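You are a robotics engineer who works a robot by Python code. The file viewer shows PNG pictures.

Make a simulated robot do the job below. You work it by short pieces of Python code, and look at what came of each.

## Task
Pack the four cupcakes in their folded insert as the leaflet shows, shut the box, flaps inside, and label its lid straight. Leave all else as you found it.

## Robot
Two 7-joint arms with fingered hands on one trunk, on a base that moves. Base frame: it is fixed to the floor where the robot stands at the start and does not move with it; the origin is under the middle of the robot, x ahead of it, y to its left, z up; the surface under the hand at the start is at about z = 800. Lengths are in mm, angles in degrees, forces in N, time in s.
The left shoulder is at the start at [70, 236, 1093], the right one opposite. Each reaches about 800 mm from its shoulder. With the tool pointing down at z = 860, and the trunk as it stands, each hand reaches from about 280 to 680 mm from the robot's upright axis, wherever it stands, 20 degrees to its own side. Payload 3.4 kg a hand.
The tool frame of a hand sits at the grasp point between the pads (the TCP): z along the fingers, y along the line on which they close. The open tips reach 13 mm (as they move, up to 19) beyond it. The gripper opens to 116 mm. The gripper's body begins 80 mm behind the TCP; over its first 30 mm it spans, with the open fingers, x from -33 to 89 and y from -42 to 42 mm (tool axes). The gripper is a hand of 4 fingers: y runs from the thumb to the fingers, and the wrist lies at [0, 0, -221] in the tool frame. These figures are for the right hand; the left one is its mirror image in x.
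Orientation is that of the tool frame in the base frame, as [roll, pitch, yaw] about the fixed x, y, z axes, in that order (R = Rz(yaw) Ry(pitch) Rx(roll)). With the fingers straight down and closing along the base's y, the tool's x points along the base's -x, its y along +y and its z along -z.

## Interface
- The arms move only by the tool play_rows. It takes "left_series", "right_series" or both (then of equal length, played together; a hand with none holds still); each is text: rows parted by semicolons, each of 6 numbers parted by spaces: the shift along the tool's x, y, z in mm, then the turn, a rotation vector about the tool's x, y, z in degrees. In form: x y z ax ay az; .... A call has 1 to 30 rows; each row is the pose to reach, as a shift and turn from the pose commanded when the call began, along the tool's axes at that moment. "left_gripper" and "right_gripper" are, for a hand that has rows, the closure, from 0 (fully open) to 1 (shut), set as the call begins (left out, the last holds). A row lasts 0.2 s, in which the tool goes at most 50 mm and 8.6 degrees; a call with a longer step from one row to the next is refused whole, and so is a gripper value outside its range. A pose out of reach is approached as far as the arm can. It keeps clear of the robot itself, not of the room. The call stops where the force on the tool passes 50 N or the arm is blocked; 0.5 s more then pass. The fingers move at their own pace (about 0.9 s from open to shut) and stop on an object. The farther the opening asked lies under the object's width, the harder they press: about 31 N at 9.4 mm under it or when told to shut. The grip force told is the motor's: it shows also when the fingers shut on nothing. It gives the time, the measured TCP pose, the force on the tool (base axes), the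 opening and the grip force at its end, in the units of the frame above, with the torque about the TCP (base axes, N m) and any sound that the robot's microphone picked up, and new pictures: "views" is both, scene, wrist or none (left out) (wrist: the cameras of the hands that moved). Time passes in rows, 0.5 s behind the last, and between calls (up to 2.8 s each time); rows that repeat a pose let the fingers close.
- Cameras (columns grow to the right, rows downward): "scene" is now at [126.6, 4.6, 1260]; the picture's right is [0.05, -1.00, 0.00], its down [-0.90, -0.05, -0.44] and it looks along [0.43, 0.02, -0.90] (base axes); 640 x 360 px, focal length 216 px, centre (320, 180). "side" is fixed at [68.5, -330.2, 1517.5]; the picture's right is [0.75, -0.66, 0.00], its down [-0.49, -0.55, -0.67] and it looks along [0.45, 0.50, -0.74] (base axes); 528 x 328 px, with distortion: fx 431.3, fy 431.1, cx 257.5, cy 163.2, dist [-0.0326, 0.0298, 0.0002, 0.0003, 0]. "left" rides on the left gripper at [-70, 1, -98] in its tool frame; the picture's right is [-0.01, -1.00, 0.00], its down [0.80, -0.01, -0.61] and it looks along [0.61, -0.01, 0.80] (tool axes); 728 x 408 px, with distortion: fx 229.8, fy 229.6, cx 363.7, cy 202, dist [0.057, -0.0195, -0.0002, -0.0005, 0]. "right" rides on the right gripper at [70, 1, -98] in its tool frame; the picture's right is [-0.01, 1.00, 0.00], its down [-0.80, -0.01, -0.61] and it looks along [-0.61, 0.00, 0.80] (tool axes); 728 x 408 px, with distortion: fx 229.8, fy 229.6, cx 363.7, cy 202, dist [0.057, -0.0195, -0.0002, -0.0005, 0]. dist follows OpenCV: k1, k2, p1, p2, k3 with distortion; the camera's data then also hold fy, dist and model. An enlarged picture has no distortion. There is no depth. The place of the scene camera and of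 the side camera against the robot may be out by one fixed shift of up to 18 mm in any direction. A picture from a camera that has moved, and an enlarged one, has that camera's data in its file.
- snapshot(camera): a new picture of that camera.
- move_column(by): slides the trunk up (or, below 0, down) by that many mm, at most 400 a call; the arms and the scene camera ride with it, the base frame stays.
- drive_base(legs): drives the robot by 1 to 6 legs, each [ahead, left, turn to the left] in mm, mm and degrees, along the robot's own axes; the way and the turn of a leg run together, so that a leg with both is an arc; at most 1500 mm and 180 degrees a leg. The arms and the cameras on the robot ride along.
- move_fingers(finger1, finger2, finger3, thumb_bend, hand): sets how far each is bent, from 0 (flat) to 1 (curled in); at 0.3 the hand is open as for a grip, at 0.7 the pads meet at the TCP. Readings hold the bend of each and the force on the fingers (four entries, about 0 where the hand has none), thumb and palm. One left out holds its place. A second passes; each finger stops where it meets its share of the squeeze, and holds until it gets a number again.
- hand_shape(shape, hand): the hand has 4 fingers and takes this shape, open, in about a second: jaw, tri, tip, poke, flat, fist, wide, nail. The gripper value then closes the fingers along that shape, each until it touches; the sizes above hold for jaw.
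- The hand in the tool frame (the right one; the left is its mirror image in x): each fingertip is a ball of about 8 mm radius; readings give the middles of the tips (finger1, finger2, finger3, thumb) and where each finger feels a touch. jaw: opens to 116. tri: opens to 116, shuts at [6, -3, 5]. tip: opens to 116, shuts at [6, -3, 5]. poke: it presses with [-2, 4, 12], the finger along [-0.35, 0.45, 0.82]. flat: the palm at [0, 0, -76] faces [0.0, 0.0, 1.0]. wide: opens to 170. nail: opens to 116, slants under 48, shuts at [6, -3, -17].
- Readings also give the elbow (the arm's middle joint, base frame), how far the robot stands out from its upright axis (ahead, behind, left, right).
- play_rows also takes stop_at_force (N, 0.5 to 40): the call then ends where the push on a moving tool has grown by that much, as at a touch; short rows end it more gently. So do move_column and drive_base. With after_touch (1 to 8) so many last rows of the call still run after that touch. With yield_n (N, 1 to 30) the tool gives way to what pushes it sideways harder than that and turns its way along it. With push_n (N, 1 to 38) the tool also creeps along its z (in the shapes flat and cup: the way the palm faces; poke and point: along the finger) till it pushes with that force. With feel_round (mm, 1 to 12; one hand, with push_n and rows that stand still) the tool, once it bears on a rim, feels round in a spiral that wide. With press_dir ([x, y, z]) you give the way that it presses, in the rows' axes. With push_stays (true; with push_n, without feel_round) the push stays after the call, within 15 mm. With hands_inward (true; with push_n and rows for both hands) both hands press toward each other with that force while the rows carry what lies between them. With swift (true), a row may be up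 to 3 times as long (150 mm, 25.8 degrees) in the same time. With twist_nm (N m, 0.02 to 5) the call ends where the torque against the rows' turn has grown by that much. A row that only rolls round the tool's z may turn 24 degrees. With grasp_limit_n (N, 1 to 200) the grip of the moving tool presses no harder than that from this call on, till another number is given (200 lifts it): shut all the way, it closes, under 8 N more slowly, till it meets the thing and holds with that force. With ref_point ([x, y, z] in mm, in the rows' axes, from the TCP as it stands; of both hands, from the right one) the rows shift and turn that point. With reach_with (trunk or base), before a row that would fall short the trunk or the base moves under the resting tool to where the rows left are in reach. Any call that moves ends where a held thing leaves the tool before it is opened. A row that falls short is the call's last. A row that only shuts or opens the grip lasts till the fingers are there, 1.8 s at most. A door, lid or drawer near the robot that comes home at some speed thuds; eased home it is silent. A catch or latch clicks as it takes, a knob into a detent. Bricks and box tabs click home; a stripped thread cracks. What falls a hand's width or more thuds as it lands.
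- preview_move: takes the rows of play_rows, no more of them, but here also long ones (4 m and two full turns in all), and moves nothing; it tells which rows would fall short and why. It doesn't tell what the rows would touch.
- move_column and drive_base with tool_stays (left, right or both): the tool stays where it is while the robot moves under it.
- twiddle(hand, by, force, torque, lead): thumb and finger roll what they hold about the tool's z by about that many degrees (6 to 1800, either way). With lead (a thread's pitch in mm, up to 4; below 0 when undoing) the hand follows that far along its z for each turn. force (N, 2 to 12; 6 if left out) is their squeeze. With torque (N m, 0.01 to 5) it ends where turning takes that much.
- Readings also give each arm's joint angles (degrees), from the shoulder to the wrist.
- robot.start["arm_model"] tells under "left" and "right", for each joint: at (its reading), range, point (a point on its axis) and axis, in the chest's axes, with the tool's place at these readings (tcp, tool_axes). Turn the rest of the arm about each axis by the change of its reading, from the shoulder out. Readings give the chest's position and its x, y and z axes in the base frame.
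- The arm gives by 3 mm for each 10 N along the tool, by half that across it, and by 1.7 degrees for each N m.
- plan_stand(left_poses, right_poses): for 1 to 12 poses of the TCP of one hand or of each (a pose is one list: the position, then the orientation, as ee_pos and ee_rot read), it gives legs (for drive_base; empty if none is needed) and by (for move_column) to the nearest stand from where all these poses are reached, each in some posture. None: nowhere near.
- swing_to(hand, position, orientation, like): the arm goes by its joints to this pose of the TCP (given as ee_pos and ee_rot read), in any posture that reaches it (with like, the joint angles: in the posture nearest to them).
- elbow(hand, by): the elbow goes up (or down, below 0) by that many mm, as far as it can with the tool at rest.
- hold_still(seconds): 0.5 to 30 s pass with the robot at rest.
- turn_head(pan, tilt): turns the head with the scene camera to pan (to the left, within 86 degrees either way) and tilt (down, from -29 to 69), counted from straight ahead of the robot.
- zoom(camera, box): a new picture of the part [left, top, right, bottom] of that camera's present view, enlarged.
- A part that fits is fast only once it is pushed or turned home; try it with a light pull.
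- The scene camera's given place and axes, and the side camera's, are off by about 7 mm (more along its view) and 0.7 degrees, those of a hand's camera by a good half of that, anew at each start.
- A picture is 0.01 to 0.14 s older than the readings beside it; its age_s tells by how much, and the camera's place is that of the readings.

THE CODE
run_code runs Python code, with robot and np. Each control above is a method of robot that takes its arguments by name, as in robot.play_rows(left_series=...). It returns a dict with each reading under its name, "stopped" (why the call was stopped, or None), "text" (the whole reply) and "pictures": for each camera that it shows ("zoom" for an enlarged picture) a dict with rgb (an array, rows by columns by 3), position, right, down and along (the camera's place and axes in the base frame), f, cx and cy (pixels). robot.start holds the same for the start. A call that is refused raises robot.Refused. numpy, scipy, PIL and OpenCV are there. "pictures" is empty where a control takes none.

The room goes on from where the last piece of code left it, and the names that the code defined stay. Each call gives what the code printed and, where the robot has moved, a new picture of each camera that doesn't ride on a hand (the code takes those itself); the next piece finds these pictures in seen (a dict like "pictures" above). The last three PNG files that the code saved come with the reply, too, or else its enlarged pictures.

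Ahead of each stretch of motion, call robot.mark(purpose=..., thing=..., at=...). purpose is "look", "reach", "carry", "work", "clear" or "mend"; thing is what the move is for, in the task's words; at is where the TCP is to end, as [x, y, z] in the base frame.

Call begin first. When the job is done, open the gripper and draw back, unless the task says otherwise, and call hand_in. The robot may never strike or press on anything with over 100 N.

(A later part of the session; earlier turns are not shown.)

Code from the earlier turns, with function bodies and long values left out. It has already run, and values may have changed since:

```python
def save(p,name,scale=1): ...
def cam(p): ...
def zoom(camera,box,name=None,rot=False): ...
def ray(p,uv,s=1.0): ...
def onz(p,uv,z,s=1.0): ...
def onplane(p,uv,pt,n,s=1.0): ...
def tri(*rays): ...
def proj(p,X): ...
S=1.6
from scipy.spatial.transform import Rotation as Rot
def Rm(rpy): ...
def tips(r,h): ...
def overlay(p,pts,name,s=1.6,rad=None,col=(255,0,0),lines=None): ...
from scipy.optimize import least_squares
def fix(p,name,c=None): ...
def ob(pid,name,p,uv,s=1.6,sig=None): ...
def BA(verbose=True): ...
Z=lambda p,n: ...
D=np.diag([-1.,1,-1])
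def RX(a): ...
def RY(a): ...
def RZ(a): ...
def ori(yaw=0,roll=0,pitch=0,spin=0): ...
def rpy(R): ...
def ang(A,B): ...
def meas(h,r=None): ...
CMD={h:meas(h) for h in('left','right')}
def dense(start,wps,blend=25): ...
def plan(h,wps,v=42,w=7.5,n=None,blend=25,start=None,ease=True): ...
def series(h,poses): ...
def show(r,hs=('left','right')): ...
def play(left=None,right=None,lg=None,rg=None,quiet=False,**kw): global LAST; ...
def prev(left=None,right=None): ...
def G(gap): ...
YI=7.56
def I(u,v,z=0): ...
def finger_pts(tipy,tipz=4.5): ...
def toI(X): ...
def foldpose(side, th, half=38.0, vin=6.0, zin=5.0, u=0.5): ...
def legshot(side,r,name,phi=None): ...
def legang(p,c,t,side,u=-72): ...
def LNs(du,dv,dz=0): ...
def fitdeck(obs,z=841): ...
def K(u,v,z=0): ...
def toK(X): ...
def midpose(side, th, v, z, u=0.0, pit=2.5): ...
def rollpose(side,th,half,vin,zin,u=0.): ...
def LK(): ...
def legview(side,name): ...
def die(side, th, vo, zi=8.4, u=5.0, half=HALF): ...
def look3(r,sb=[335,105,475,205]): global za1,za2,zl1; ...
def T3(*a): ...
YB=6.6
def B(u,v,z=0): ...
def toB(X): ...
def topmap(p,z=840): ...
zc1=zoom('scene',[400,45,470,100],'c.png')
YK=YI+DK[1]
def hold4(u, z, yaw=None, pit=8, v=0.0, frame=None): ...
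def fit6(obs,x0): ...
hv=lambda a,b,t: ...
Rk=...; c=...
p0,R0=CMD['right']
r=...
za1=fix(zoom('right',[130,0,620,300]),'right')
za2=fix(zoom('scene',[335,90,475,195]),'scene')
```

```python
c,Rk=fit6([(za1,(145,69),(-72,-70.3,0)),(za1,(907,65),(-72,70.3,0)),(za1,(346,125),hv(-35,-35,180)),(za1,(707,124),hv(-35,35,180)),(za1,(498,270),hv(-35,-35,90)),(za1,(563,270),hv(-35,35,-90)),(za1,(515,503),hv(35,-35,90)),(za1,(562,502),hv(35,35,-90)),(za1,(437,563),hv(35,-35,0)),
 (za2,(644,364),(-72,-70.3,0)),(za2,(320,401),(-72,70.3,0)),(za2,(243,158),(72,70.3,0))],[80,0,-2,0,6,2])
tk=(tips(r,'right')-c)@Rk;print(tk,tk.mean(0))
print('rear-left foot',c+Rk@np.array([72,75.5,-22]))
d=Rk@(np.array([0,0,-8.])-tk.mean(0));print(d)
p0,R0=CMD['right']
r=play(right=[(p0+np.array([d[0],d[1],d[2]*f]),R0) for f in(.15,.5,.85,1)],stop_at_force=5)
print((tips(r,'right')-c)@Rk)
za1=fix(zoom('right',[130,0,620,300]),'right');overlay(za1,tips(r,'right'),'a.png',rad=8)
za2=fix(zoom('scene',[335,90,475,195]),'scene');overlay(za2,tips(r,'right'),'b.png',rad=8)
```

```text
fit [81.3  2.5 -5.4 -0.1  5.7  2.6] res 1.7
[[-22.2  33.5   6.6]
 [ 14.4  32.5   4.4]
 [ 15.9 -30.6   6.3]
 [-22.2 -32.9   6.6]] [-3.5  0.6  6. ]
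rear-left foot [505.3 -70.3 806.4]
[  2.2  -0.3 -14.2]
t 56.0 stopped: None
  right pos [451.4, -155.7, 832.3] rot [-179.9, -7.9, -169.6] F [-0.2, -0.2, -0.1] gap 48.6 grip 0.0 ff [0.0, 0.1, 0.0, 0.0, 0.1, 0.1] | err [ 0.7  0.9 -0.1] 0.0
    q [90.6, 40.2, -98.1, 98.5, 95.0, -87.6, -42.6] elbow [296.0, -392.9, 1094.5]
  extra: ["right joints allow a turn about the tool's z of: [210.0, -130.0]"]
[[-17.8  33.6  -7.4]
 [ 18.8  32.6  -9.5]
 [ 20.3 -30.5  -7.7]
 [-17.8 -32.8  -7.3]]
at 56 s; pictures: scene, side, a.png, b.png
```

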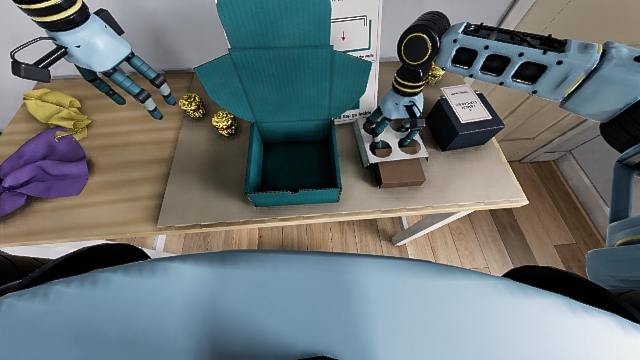

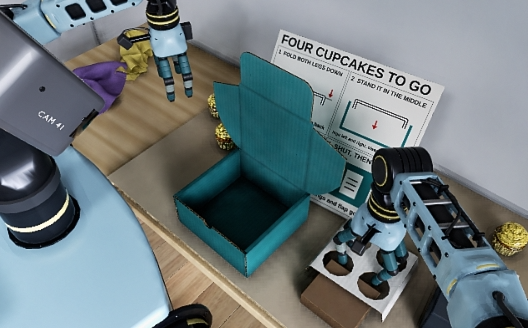

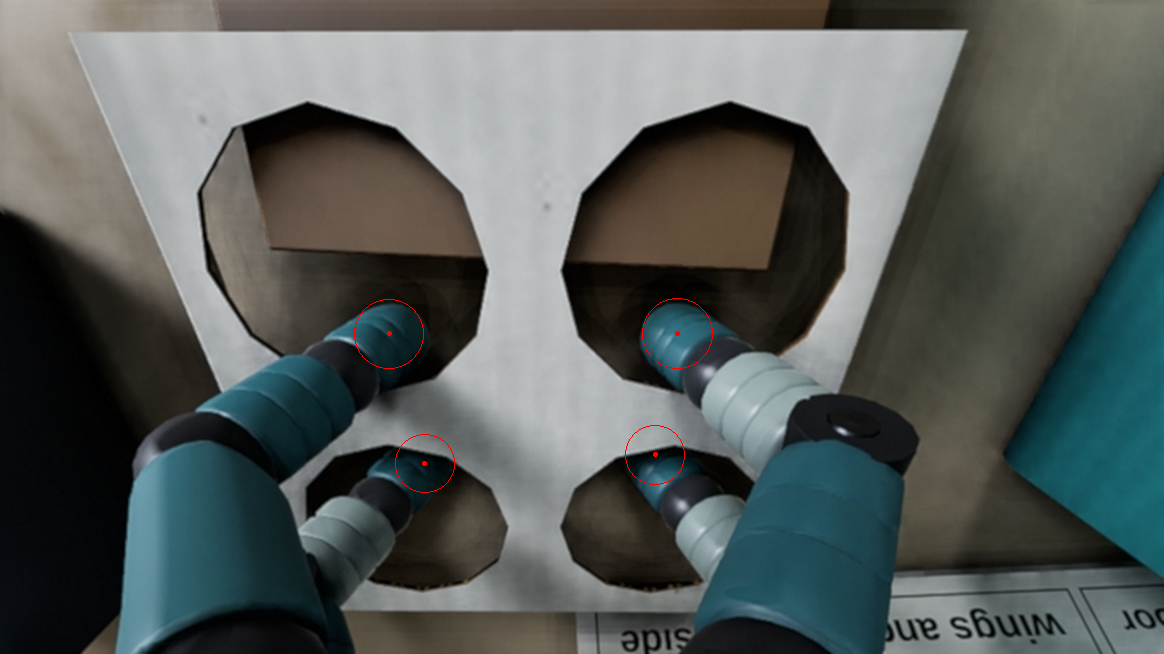

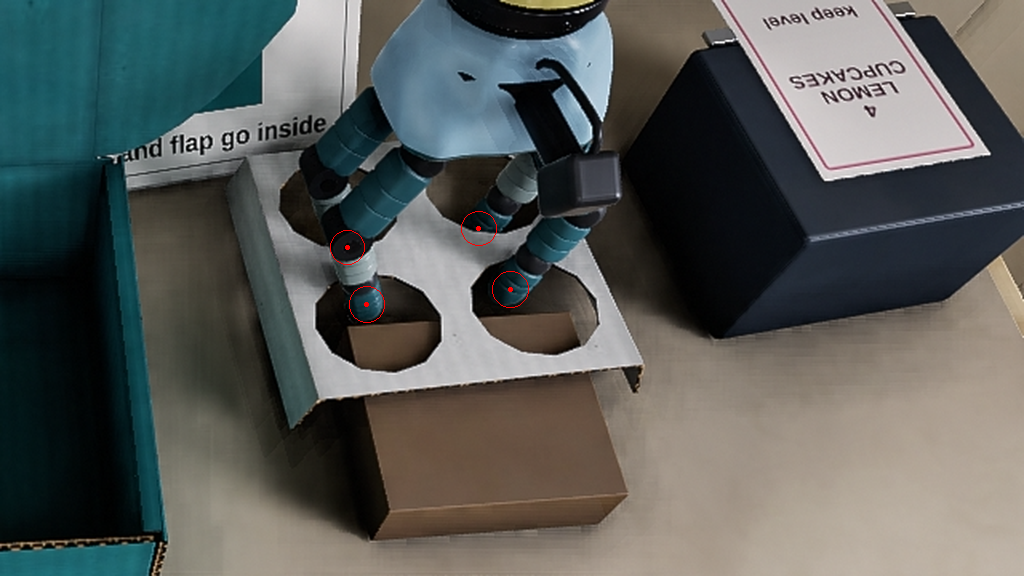

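```python
p0,R0=CMD['right']
robot.mark(purpose='carry',thing='insert',at=B(0,0,22).round().tolist())
ps=[(p0,R0)]*3+plan('right',[(p0+[0,0,14],R0,6),(p0+np.array([-12,-2,42]),ori(YB+1,0,2))],v=12,w=3)
r=play(right=ps,rg=G(22),grasp_limit_n=4)
print(r['right_fingertips'])
za1=fix(zoom('right',[110,0,640,310]),'right');overlay(za1,tips(r,'right'),'a.png',rad=8)
za2=fix(zoom('scene',[335,90,475,195]),'scene');overlay(za2,tips(r,'right'),'b.png',rad=8)
```

```text
t 59.0 stopped: None
  right pos [439.9, -157.6, 873.1] rot [-179.9, -1.6, -172.1] F [-0.7, 0.1, 0.0] gap 19.6 grip 0.8 ff [0.3, 0.4, 0.1, 0.1, 0.6, 0.0] | err [ 1.2  1.  -1.3] 0.5
    q [94.5, 46.1, -95.0, 108.9, 93.6, -88.2, -35.3] elbow [281.7, -411.7, 1111.9]
  extra: ['right_touch: [[14.6, 16.2, -5.9], -, -, [13.4, -17.0, -6.9]]', "right joints allow a turn about the tool's z of: [210.0, -130.0]"]
[[18.2, 17.1, 5.1], [-18.4, 17.0, 4.4], [-19.0, -15.3, 4.8], [19.0, -16.7, 4.4]]
at 59 s; pictures: scene, side, a.png, b.png
```

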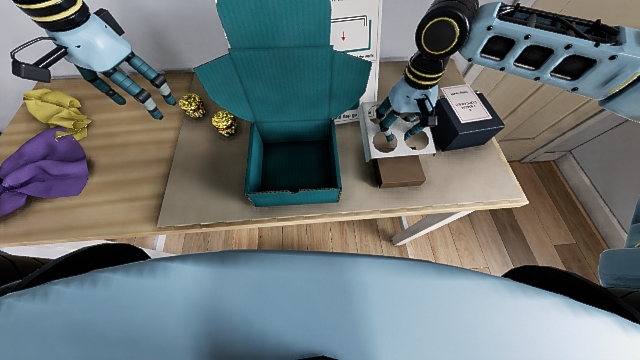

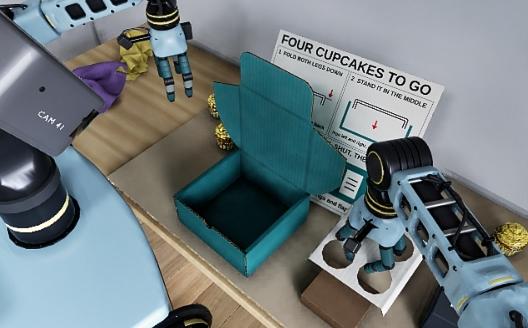

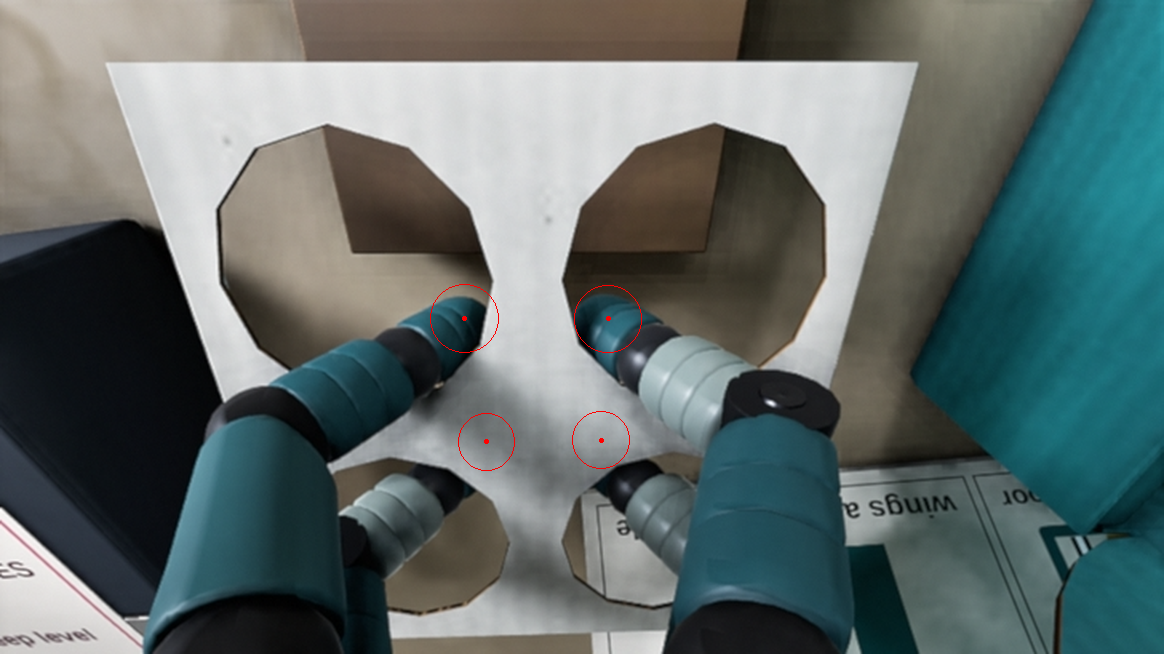

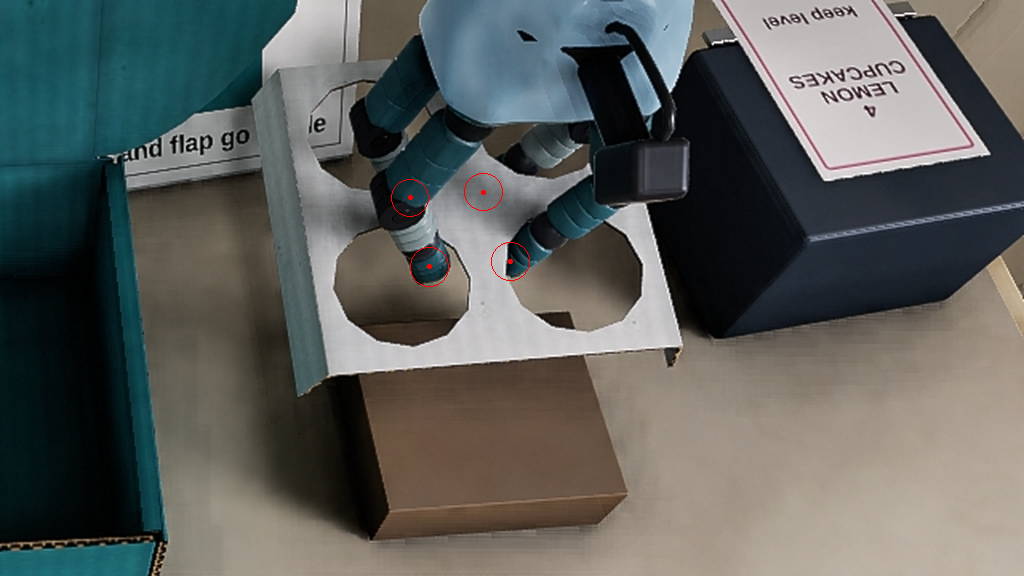

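```python
c,Rk=fit6([(za1,(107,62),(-72,-70.3,0)),(za1,(918,62),(-72,70.3,0)),(za1,(327,124),hv(-35,-35,180)),(za1,(715,123),hv(-35,35,180)),(za1,(493,281),hv(-35,-35,90)),(za1,(562,279),hv(-35,35,-90)),(za1,(510,544),hv(35,-35,90)),(za1,(562,541),hv(35,35,-90)),(za1,(417,614),hv(35,-35,0)),
 (za2,(682,346),(-72,-70.3,0)),(za2,(329,375),(-72,70.3,0)),(za2,(274,69),(72,70.3,0))],[70,0,40,0,0,0])
p,R=meas('right');cT=R.T@(c-p);RT=R.T@Rk;print('deck in tool',cT,rpy(D@RT))
def carry(cw,Rw): Rh=Rw@RT.T;return (cw-Rh@cT,Rh)
CMD['right']=meas('right')
w=[carry(np.array([365.,-160,935]),RZ(YB))+(35,),carry(B(-16,-60,132),RZ(YB))+(40,),carry(B(-4,0,122),RZ(YB))]
ps=plan('right',w,v=34);prev(right=ps+[carry(B(0,0,24),RZ(YB))])
print([np.round(q[0]).tolist() for q in ps])
```

```text
fit [74.5  2.1 41.2 -2.3 -7.9  0.1] res 1.5
deck in tool [-3.3 -1.  -9.2] [-2.1 -9.5 -0.2]
every row is in reach
right fingertips at the last pose, as now bent (base frame): [[330.0, 86.0, 826.0], [368.0, 89.0, 821.0], [371.0, 57.0, 819.0], [334.0, 52.0, 826.0]]
[[430.0, -158.0, 880.0], [409.0, -158.0, 894.0], [383.0, -158.0, 911.0], [362.0, -144.0, 925.0], [355.0, -114.0, 928.0], [352.0, -83.0, 930.0], [348.0, -53.0, 931.0], [345.0, -22.0, 932.0], [343.0, 9.0, 932.0], [344.0, 40.0, 929.0], [346.0, 61.0, 925.0], [347.0, 70.0, 924.0]]
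at 59 s; pictures: scene, side
```

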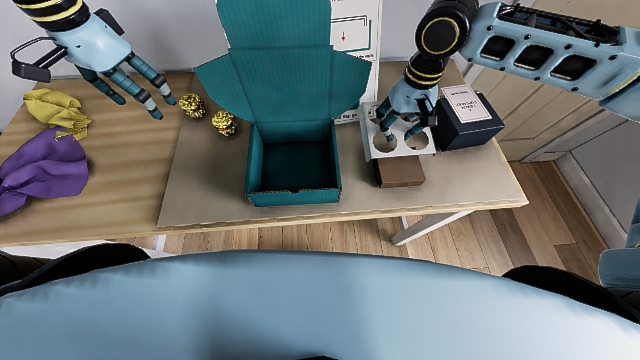

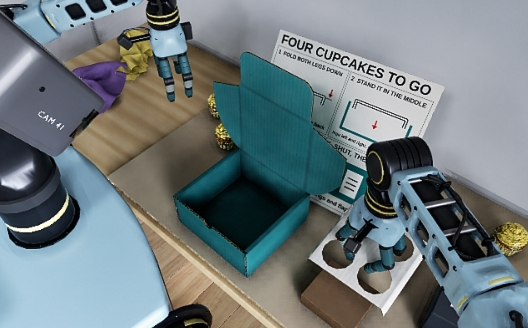

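```python
Rw=RZ(YB)@RY(-6)
w=[carry(np.array([365.,-160,938]),Rw)+(35,),carry(B(-16,-60,134),Rw)+(40,),carry(B(-3,0,128),Rw)+(12,),carry(B(0,0,108),Rw)]
r=play(right=plan('right',w,v=34))
def LB(z=81): return [[B(u,v,z) for u,v in((-83.5,85.5),(84.5,85.5),(84.5,-85.5),(-83.5,-85.5),(-83.5,85.5))]]
p,R=meas('right');c=p+R@cT;Rk=R@RT
LD=[[c+Rk@np.array(m) for m in((72,70,0),(72,-70,0),(-72,-70,0),(-72,70,0),(72,70,0))]]
print(toB(c))
za1=fix(zoom('right',[90,0,660,320]),'right');overlay(za1,None,'a.png',lines=LB()+LD)
za2=fix(zoom('scene',[225,100,365,212]),'scene');overlay(za2,None,'b.png',lines=LB()+LD)
za3=fix(zoom('side',[160,130,330,290]),'side');overlay(za3,None,'c.png',lines=LB()+LD)
```

```text
t 62.0 stopped: None
  right pos [349.7, 69.8, 911.4] rot [177.6, -3.9, -172.9] F [0.3, -0.4, 0.3] gap 20.8 grip 0.9 ff [0.0, 0.4, 0.1, 0.0, 0.4, 0.0] | err [-1.8 -0.9  2.3] 0.5
    q [98.6, 7.1, -91.3, 98.7, 102.4, -86.6, -5.9] elbow [344.1, -243.5, 1138.0]
  extra: ['right_touch: [-, -, -, [13.6, -16.6, -7.4]]', "right joints allow a turn about the tool's z of: [210.0, -160.0]"]
[[ -1.8  -0.7 110.3]]
at 62 s; pictures: scene, side, a.png, b.png, c.png
```

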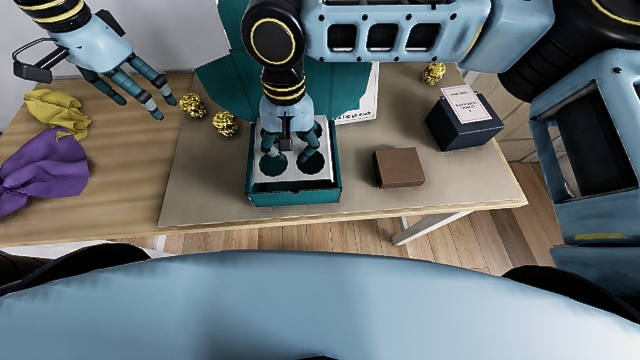

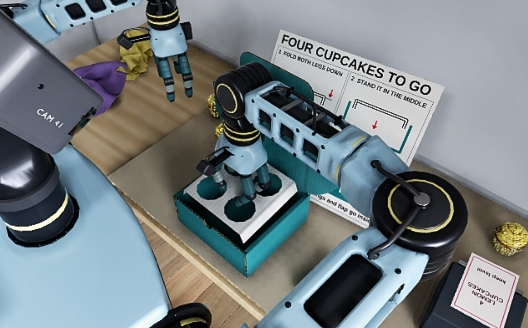

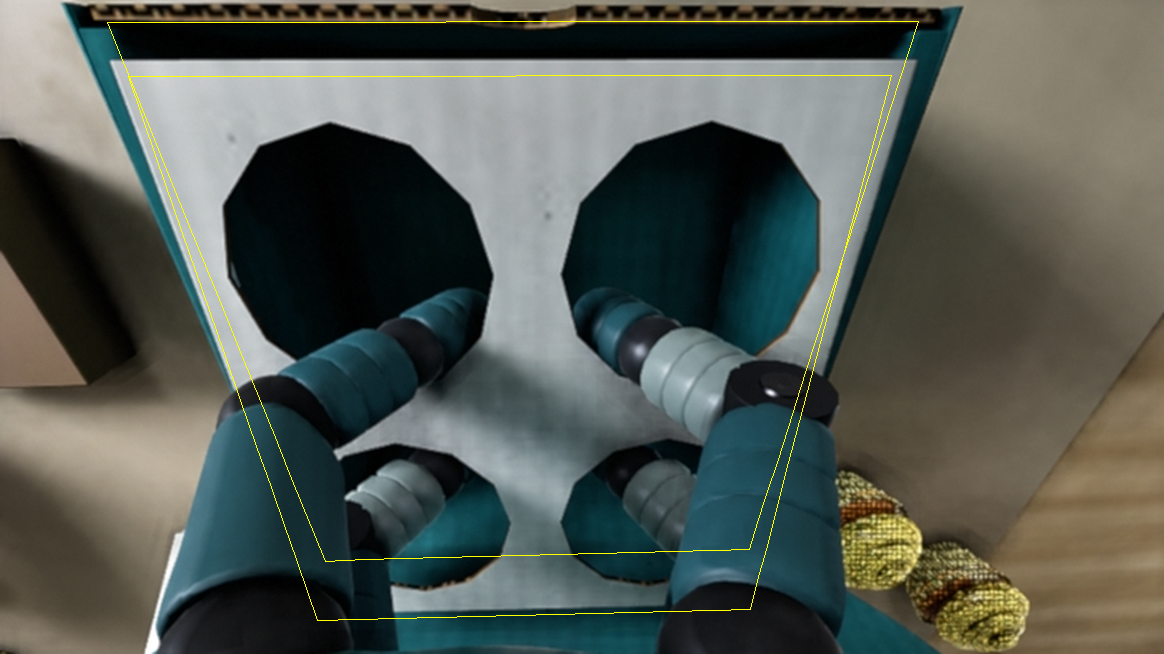

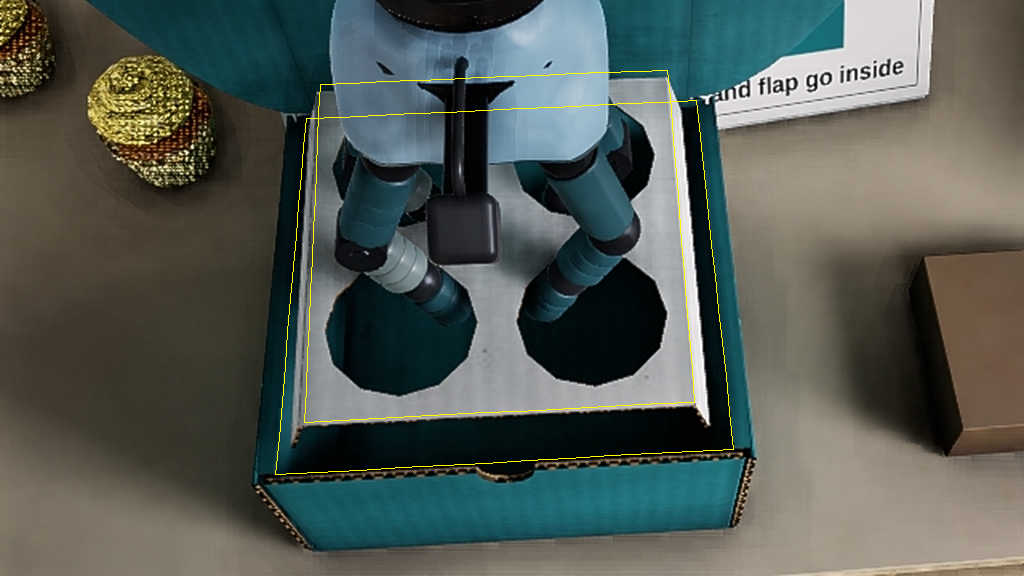

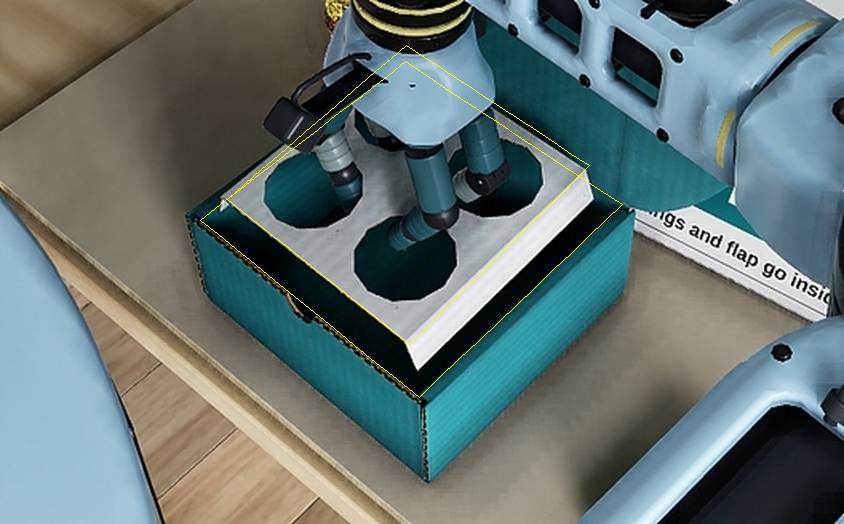

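```python
c,Rk=fit6([(za1,(109,60),(-72,-70.3,0)),(za1,(917,60),(-72,70.3,0)),(za1,(330,122),hv(-35,-35,180)),(za1,(711,121),hv(-35,35,180)),(za1,(493,276),hv(-35,-35,90)),(za1,(561,274),hv(-35,35,-90)),(za1,(511,523),hv(35,-35,90)),(za1,(560,521),hv(35,35,-90)),(za1,(424,589),hv(35,-35,0)),
 (za2,(696,406),(-72,-70.3,0)),(za2,(305,425),(-72,70.3,0)),(za2,(667,78),(72,-70.3,0)),(za3,(406,343),(-72,-70.3,0)),(za3,(586,172),(72,-70.3,0))],[15,240,78,0,-4,-1])
print('deck in box',toB(c),rpy(RZ(YB).T@Rk))
p,R=meas('right');print('tips',toB(tips(r,'right')))
CMD['right']=(p,R)
d=B(1.0,0,0)-c; d[2]=0
dz=(813+8+3.0)-tips(r,'right')[:,2].min();print(d,dz)
R2=RZ(YB)@RY(2)@RX(-1)@D
ps=plan('right',[(p+d+[0,0,-20],R,8),(p+d+[0,0,dz*.75],R2,8),(p+d+[0,0,dz-.5],R2)],v=16)
r=play(right=ps)
print('tips',toB(tips(r,'right')))
za1=fix(zoom('right',[90,0,660,320]),'right');overlay(za1,None,'a.png',lines=LB(3)+[[B(u,v,25.5) for u,v in((72,70),(72,-70),(-72,-70),(-72,70),(72,70))]])
```

```text
fit [ 13.3 239.5  80.1   0.6  -3.3  -1.1] res 2.4
deck in box [[ -3.9  -0.2 111.1]] [ 0.6 -3.3 -0.2]
tips [[-25.1  18.1  99.3]
 [ 12.2  18.   96.5]
 [ 12.7 -16.4  95.3]
 [-24.9 -16.   97.6]]
[4.8 0.8 0. ] -81.31424753346323
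t 64.2 stopped: stopped in row 7 (right hand): the held thing left the tool; the commanded pose is now the measured one
  right pos [356.8, 71.5, 827.2] rot [-178.8, -1.8, -173.7] F [0.2, -0.2, -0.2] gap 23.6 grip 0.0 ff [0.1, 0.0, 0.0, 0.0, 0.1, 0.0] | err [0. 0. 0.] 0.0
    q [94.8, 3.3, -101.4, 96.3, 95.2, -79.7, -4.6] elbow [344.4, -226.9, 1107.8]
  extra: ["right joints allow a turn about the tool's z of: [180.0, -160.0]", 'stopped in row 7 (right hand): the held thing left the tool; the commanded pose is now the measured one']
tips [[-17.4  20.8  13.3]
 [ 20.5  20.8  11.4]
 [ 20.7 -17.4  12.5]
 [-17.8 -17.2  14.4]]
at 64 s; pictures: scene, side, a.png
```

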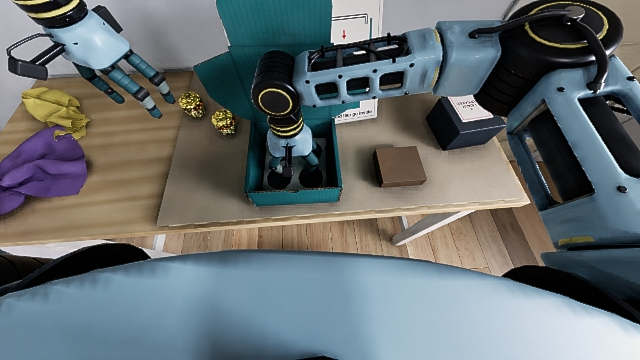

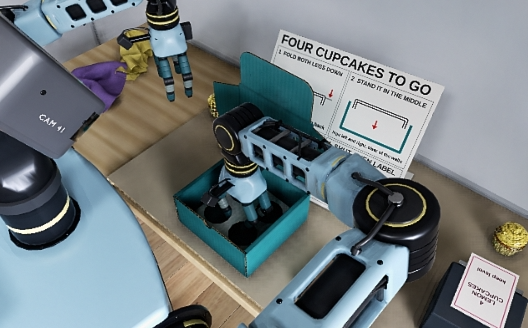

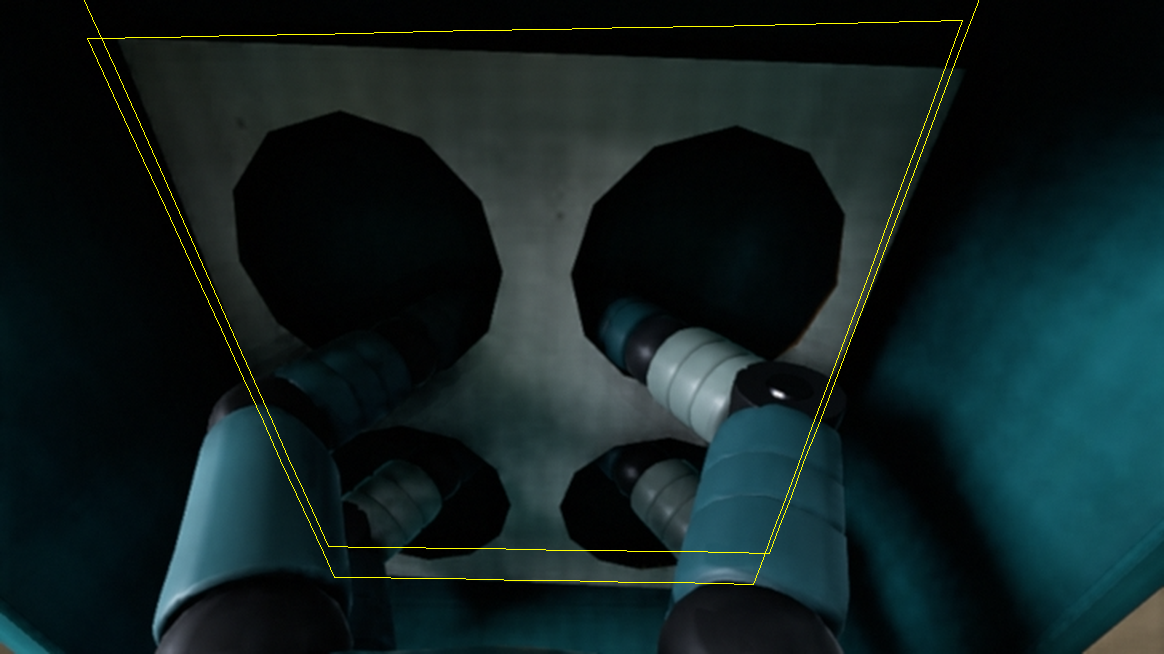

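```python
def bright(p,g=.5):
    q=dict(p);q['rgb']=(255*(p['rgb']/255.)**g).astype(np.uint8);return q
c,Rk=fit6([(za1,(120,41),(-72,-70.3,0)),(za1,(964,69),(-72,70.3,0)),(za1,(339,110),hv(-35,-35,180)),(za1,(736,125),hv(-35,35,180)),(za1,(502,271),hv(-35,-35,90)),(za1,(571,274),hv(-35,35,-90)),(za1,(511,504),hv(35,-35,90)),(za1,(560,508),hv(35,35,-90)),(za1,(423,560),hv(35,-35,0)),(za1,(845,214),hv(-35,35,120)),(za1,(233,190),hv(-35,-35,-120))],[15,240,-5,0,0,-3])
print('deck in box',toB(c),rpy(RZ(YB).T@Rk)); print((tips(r,'right')-c)@Rk)
LD=[[c+Rk@np.array(m) for m in((72,70,0),(72,-70,0),(-72,-70,0),(-72,70,0),(72,70,0))]]
za2=fix(zoom('scene',[235,112,350,212]),'scene');overlay(bright(za2),None,'b.png',lines=LB()+LD)
za3=fix(zoom('side',[165,140,315,285]),'side');overlay(bright(za3),None,'c.png',lines=LB()+LD)
za4=fix(robot.snapshot(camera='right')['pictures']['right'],'right');overlay(bright(za4),None,'a.png',lines=LB()+LB(3)+LD)
```

```text
fit [ 20.1 240.1  -6.8   0.5  -0.4  -3.5] res 1.2
deck in box [[ 2.9  0.6 24.2]] [ 0.5 -0.4 -2.5]
[[-21.3  19.3 -10.9]
 [ 16.6  20.9 -13.1]
 [ 18.5 -17.2 -11.7]
 [-20.  -18.8  -9.5]]
at 64 s; pictures: b.png, c.png, a.png
```

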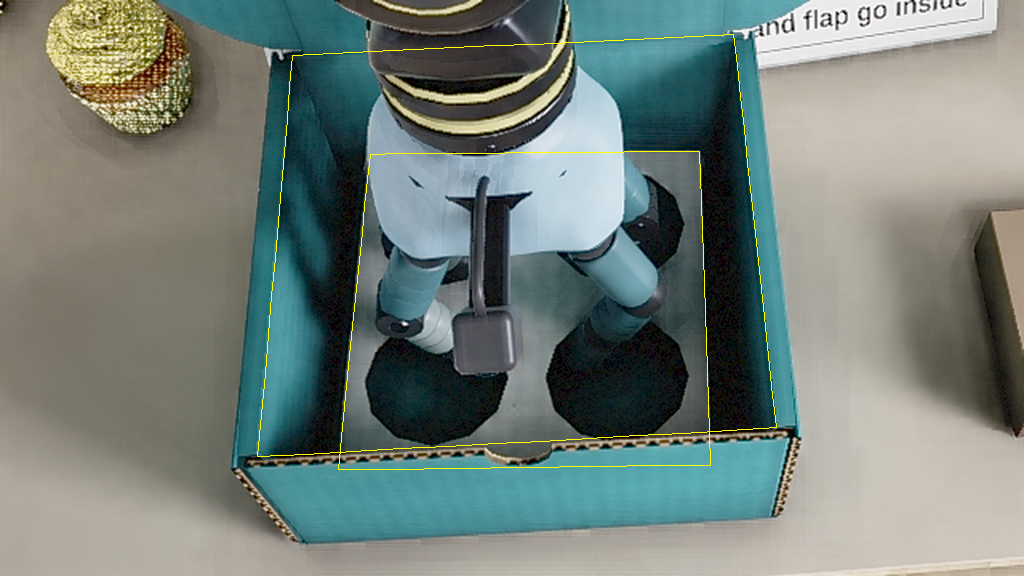

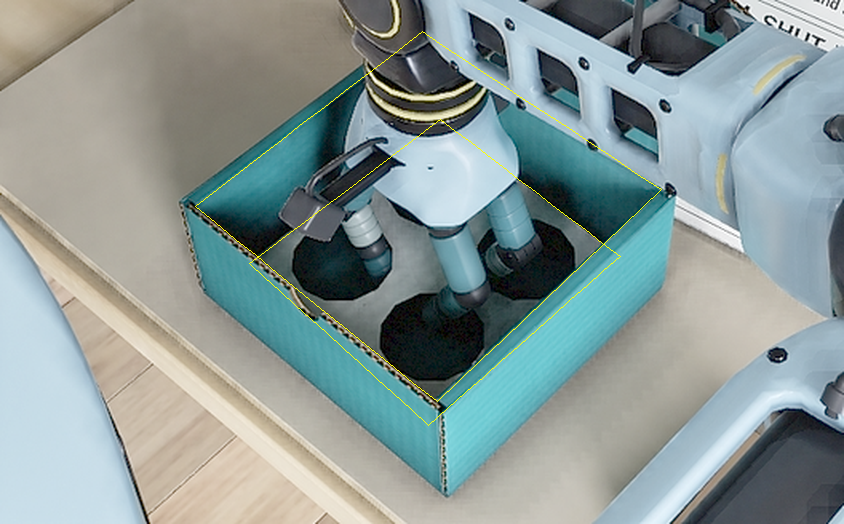

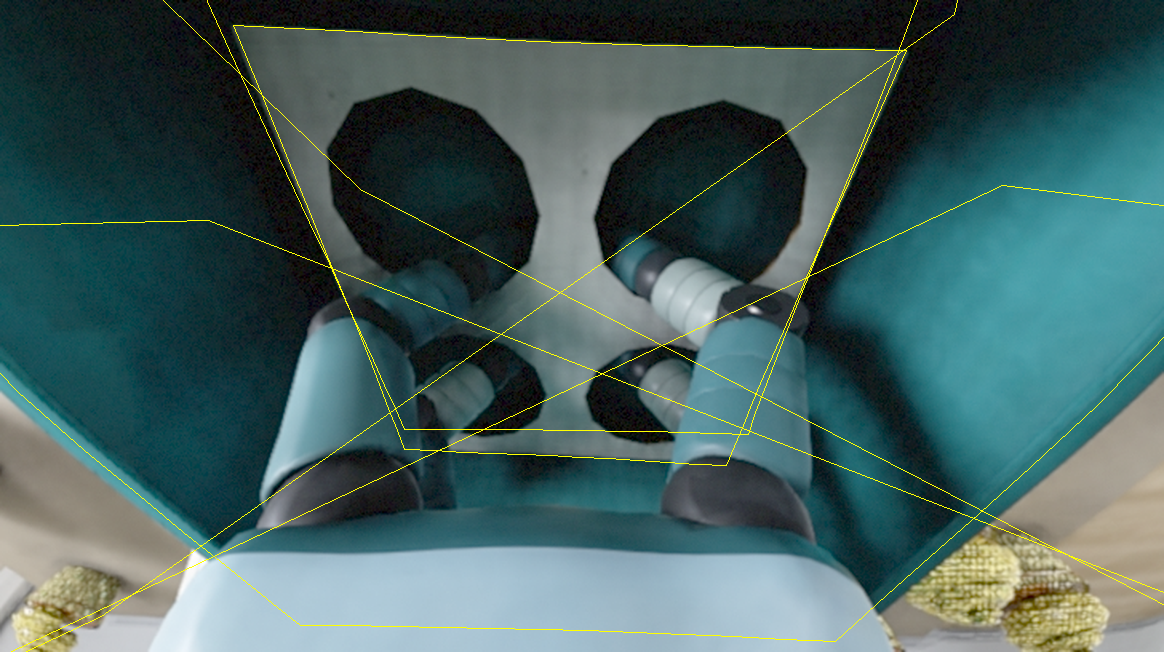

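```python
robot.mark(purpose='carry',thing='insert',at=meas('right')[0].round().tolist())
p,R=CMD['right']
r=play(right=[(p+RZ(YB)@np.array([-.3,-.5,0.3]),RZ(1.6)@R),(p+RZ(YB)@np.array([-.5,-.8,0.5]),RZ(3)@R)])
za1=fix(zoom('right',[90,0,660,320]),'right');overlay(bright(za1),None,'a.png',lines=[[B(u,v,24.2) for u,v in((74,70),(74,-70),(-70,-70),(-70,70),(74,70))]])
robot.mark(purpose='reach',thing='cupcake',at=[466,264,845])
r=robot.hand_shape(shape='tri',hand='left');LAST=r;show(r,['left']);print(r['left_fingertips'],r['left_bend'])
zl1=fix(robot.snapshot(camera='left')['pictures']['left'],'left');overlay(zl1,tips(r,'left'),'b.png',rad=8)
zl2=fix(zoom('side',[110,0,240,110]),'side');overlay(zl2,tips(r,'left'),'c.png',rad=8)
```

```text
t 64.9 stopped: None
  right pos [358.0, 71.2, 828.2] rot [-178.8, -1.9, -170.7] F [0.2, -0.6, -0.2] gap 23.6 grip 0.1 ff [0.0, 0.0, 0.1, 0.1, 0.0, 0.1] | err [1.6 0.6 0.5] 0.1
    q [94.7, 3.3, -101.2, 96.3, 95.2, -80.1, -7.4] elbow [344.4, -226.9, 1107.8]
  extra: ["right joints allow a turn about the tool's z of: [180.0, -160.0]"]
t 65.8 stopped: None
  left pos [404.0, 343.2, 974.5] rot [-179.9, -0.3, -19.9] F [-0.2, -0.1, 0.6] gap 115.2 grip 0.0 ff [0.1, 0.0, 0.1, 0.0, 0.0, 0.0] | err [-1.  -1.8 -0.5] 0.3
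    q [90.2, 77.5, -70.5, 114.2, -82.0, 107.6, 108.1] elbow [155.6, 495.8, 1102.6]
[[-19.3, 64.8, 4.6], [19.4, 64.6, 4.8], [18.7, -65.3, 5.0], [-19.1, -65.8, 4.9]] [0.31, 0.31, 0.31, 0.27]
at 66 s; pictures: scene, side, a.png, b.png, c.png
```

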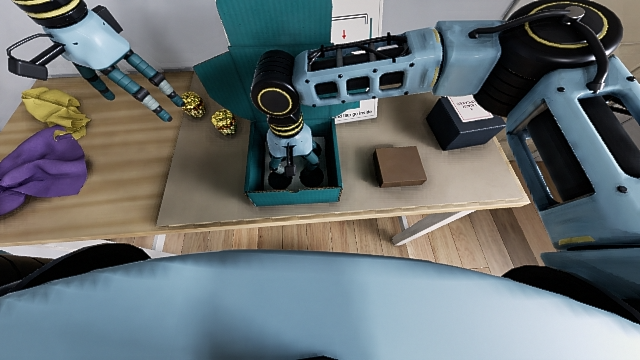

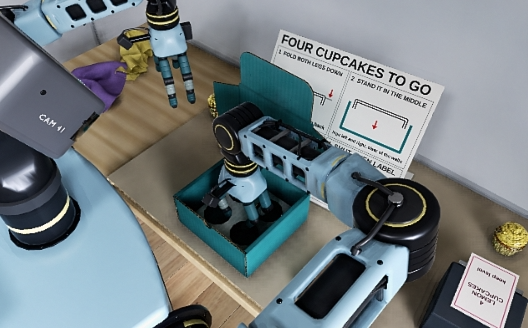

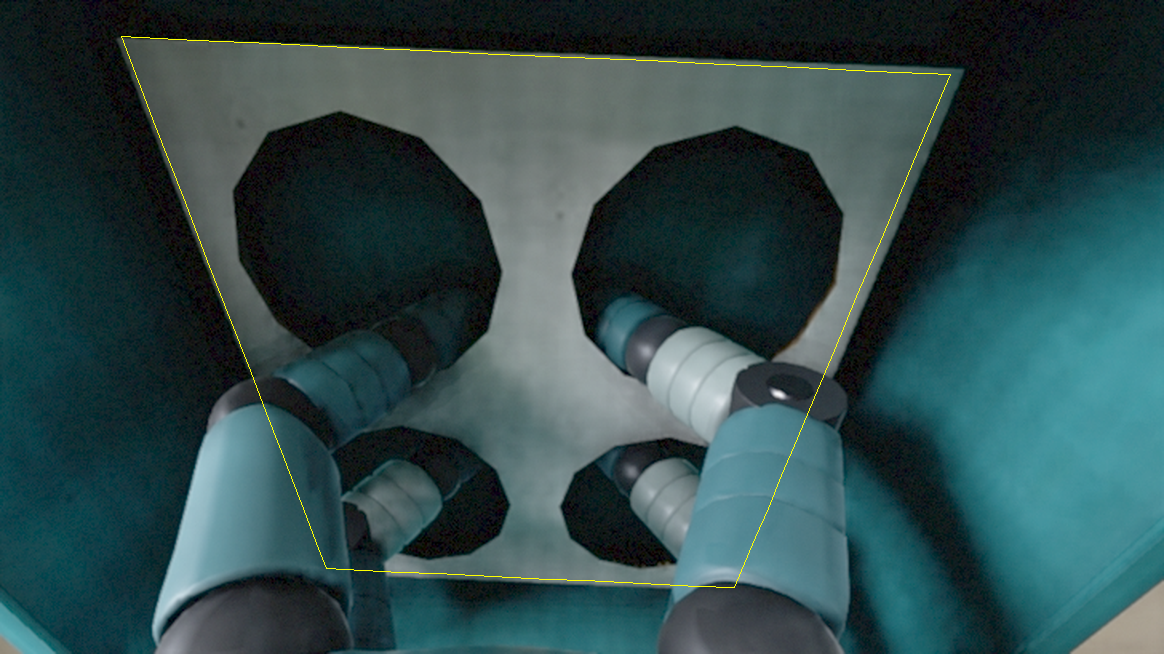

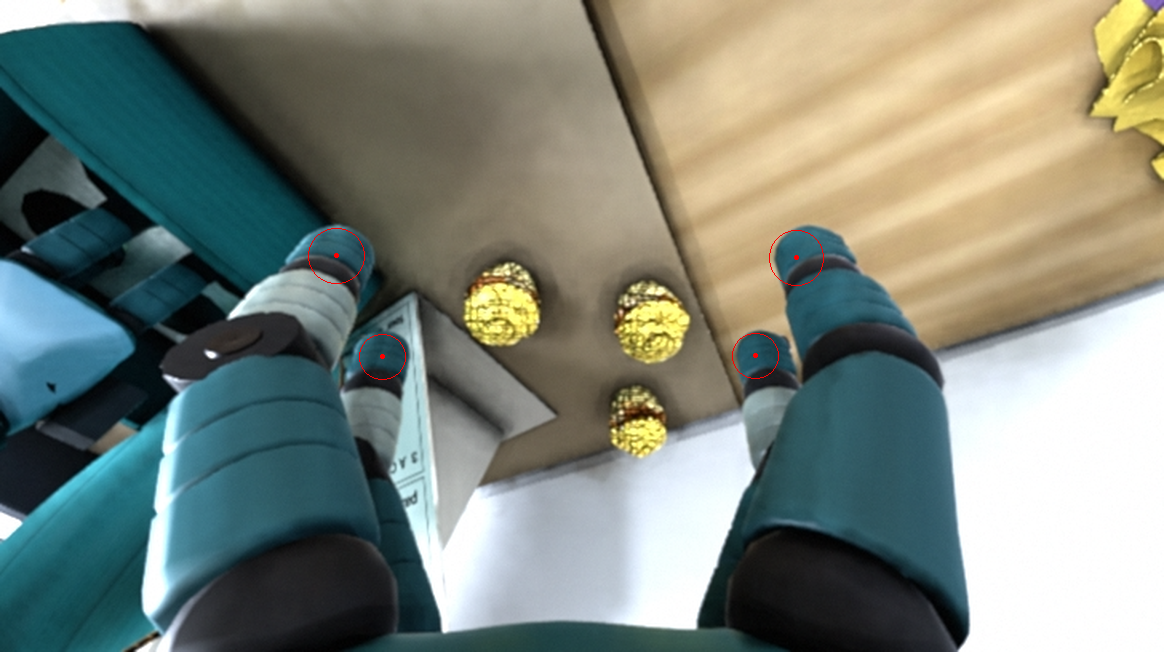

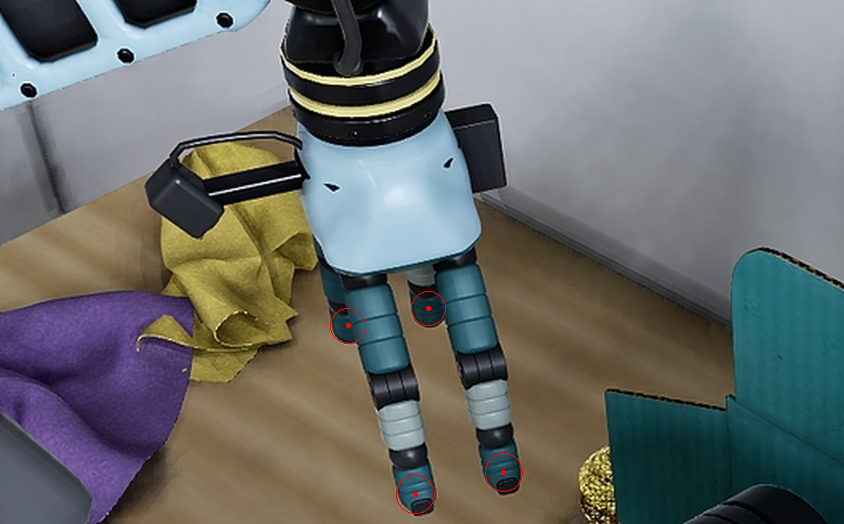

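```python
zk1=fix(zoom('left',[270,150,450,295]),'left');overlay(zk1,None,'a.png')
zk2=fix(zoom('scene',[170,85,250,142]),'scene');overlay(zk2,None,'b.png')
zk3=fix(zoom('side',[470,215,528,265]),'side');overlay(zk3,None,'c.png')
```

```text
at 66 s; pictures: a.png, b.png, c.png
```

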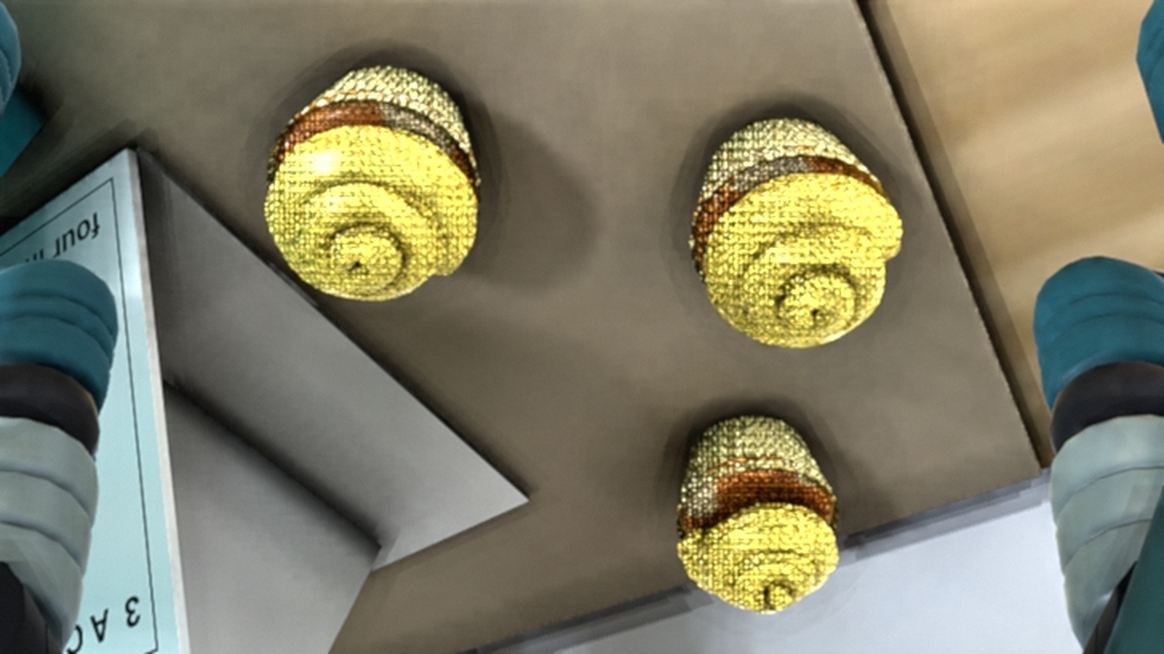

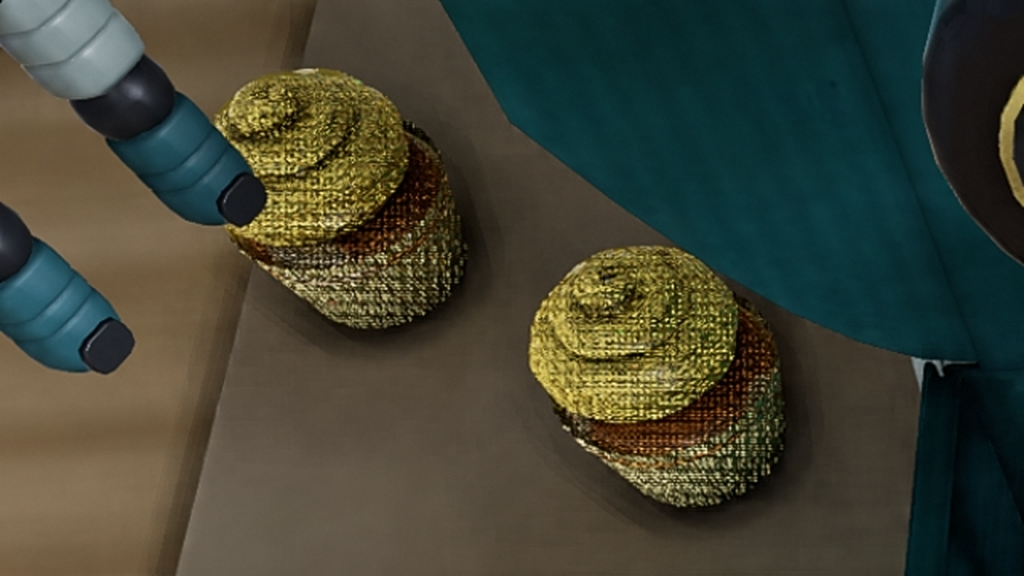

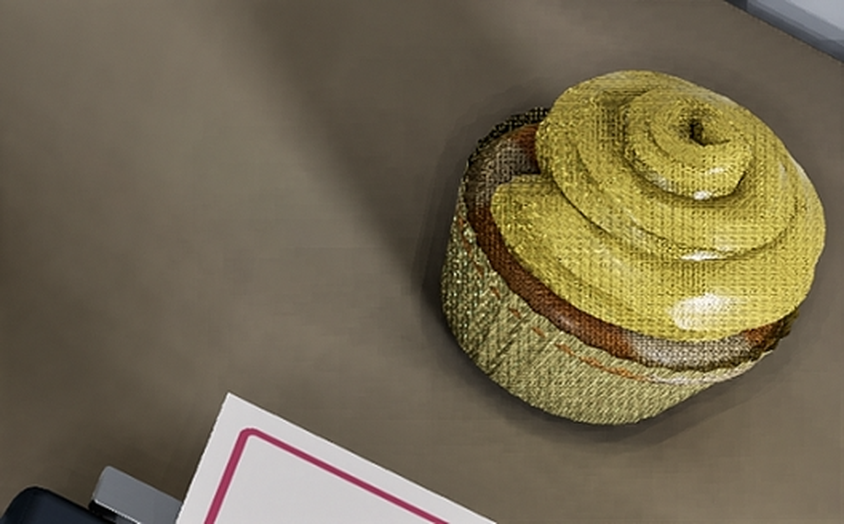

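```python
zc1f=fix(zc1,'scene')
print('top1',T3((zk1,(358,262)),(zk2,(608,283))),'top2',T3((zk1,(814,312)),(zk2,(266,98))),'topR',T3((zk3,(694,130)),(zc1f,(545,178))))
def circ(pts,p,z):
    Q=np.array([onz(p,uv,z,S)[:2] for uv in pts]);s=least_squares(lambda x:np.linalg.norm(Q-x[:2],axis=1)-x[2],[*Q.mean(0),20]);return s.x
print('base1',circ([(645,490),(690,506),(740,496),(775,465),(786,420)],zk2,810),circ([(335,85),(360,70),(390,67),(420,76),(450,100)],zk1,810))
print('base2',circ([(330,315),(375,329),(420,318),(455,287),(467,245)],zk2,810),circ([(722,145),(750,124),(785,118),(820,127)],zk1,810))
print('base3',circ([(695,445),(720,423),(752,416),(785,423),(805,445)],zk1,810))
print('baseR',circ([(443,290),(465,350),(520,400),(600,424),(660,412)],zk3,810),circ([(375,355),(392,395),(430,415),(470,418),(505,403)],zc1f,810))
def cupl(c,prof=((0,21),(22,25.5),(33,28),(45,26),(55,18),(64,7))):
    return [[(c[0]+r*np.cos(t),c[1]+r*np.sin(t),810+h) for t in np.linspace(0,2*np.pi,25)] for h,r in prof]
for z in (838,842,846):
    print(z,'rim R',circ([(548,108),(495,130),(467,175),(468,230),(510,300),(580,345),(660,370),(750,365),(796,320)],zk3,z),circ([(432,222),(398,250),(400,280),(440,325),(520,347),(580,330),(596,305)],zc1f,z))
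```

```text
top1 (array([470.7, 262.8, 868.4]), array([0.6, 0.6])) top2 (array([525.1, 363.4, 868. ]), array([0.2, 0.2])) topR (array([ 688.7, -302.3,  870.1]), array([0.5, 0.5]))
base1 [469.6 260.8  20.6] [469.7 262.5  20. ]
base2 [523.2 361.   20.6] [522.7 362.5  20. ]
base3 [641.1 323.4  20.9]
baseR [ 688.4 -305.1   20.6] [ 688.7 -302.5   19.9]
838 rim R [ 688.8 -304.9   27.7] [ 691.7 -305.1   27.4]
842 rim R [ 685.1 -305.    27.6] [ 686.4 -302.3   27.2]
846 rim R [ 681.3 -305.1   27.4] [ 681.  -299.5   26.9]
at 66 s; pictures: none, as the robot has not moved
```

```python
CUP={'1':np.array([469.7,261.7]),'2':np.array([523.2,361.8]),'3':np.array([641.1,323.4]),'R':np.array([688.6,-303.8])}
def tiltR(az,t): # lean the hand's top toward azimuth az by t degrees
    a=np.radians(az);return Rot.from_rotvec(np.array([-np.sin(a),np.cos(a),0])*t,degrees=True).as_matrix()
def P6(p,R): return list(map(float,p))+list(map(float,rpy(R)))
for t in (0,8,15,22):
    print(t,'R',robot.plan_stand(right_poses=[P6([*CUP['R'],842],tiltR(185,t)@ori(-100))])['text'])
    print(t,'3',robot.plan_stand(left_poses=[P6([*CUP['3'],842],tiltR(190,t)@ori(-60))])['text'])
print(robot.plan_stand(right_poses=[P6([*CUP['R'],842],tiltR(185,8)@ori(-100)),P6([*CUP['R'],900],tiltR(185,8)@ori(-100)),P6(B(35,35,36),tiltR(232,8)@ori(-58))])['text'])
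sc=fix(robot.snapshot(camera='scene')['pictures']['scene'],'scene')
print('wall/floor',[onz(sc,uv,0) for uv in [(510,160),(565,160),(545,175)]])
print('table corners',[onz(sc,uv,810) for uv in [(529,203),(457,60),(157,226),(195,72)]])
print('leaflet base',onz(zk1,(527,498),811,S),onz(zk1,(135,149),812,S))
zz=zoom('scene',[420,0,640,250],'a.png')
```

```text
0 R legs: [[150.0, -75.0, 0.0]]
by: 0.0
0 3 legs: [[150.0, 0.0, 0.0]]
by: 0.0
8 R legs: [[150.0, 0.0, 0.0]]
by: 0.0
8 3 legs: [[75.0, 75.0, 0.0]]
by: 0.0
15 R legs: [[150.0, 0.0, 0.0]]
by: 0.0
15 3 legs: [[75.0, 0.0, 0.0]]
by: 0.0
22 R legs: [[75.0, -75.0, 0.0]]
by: 0.0
22 3 legs: [[75.0, 0.0, 0.0]]
by: 0.0
legs: [[150.0, 0.0, 0.0]]
by: 0.0
wall/floor [array([  940. , -1260.3,     0. ]), array([  960.7, -1638. ,     0. ]), array([  835.4, -1454.8,     0. ])]
table corners [array([ 300.5, -460. ,  810. ]), array([ 783.4, -405. ,  810. ]), array([204.9, 354.3, 810. ]), array([679.9, 417.2, 810. ])]
leaflet base [635.1 237.7 811. ] [449.8 191.1 812. ]
at 66 s; pictures: scene, side, a.png
```

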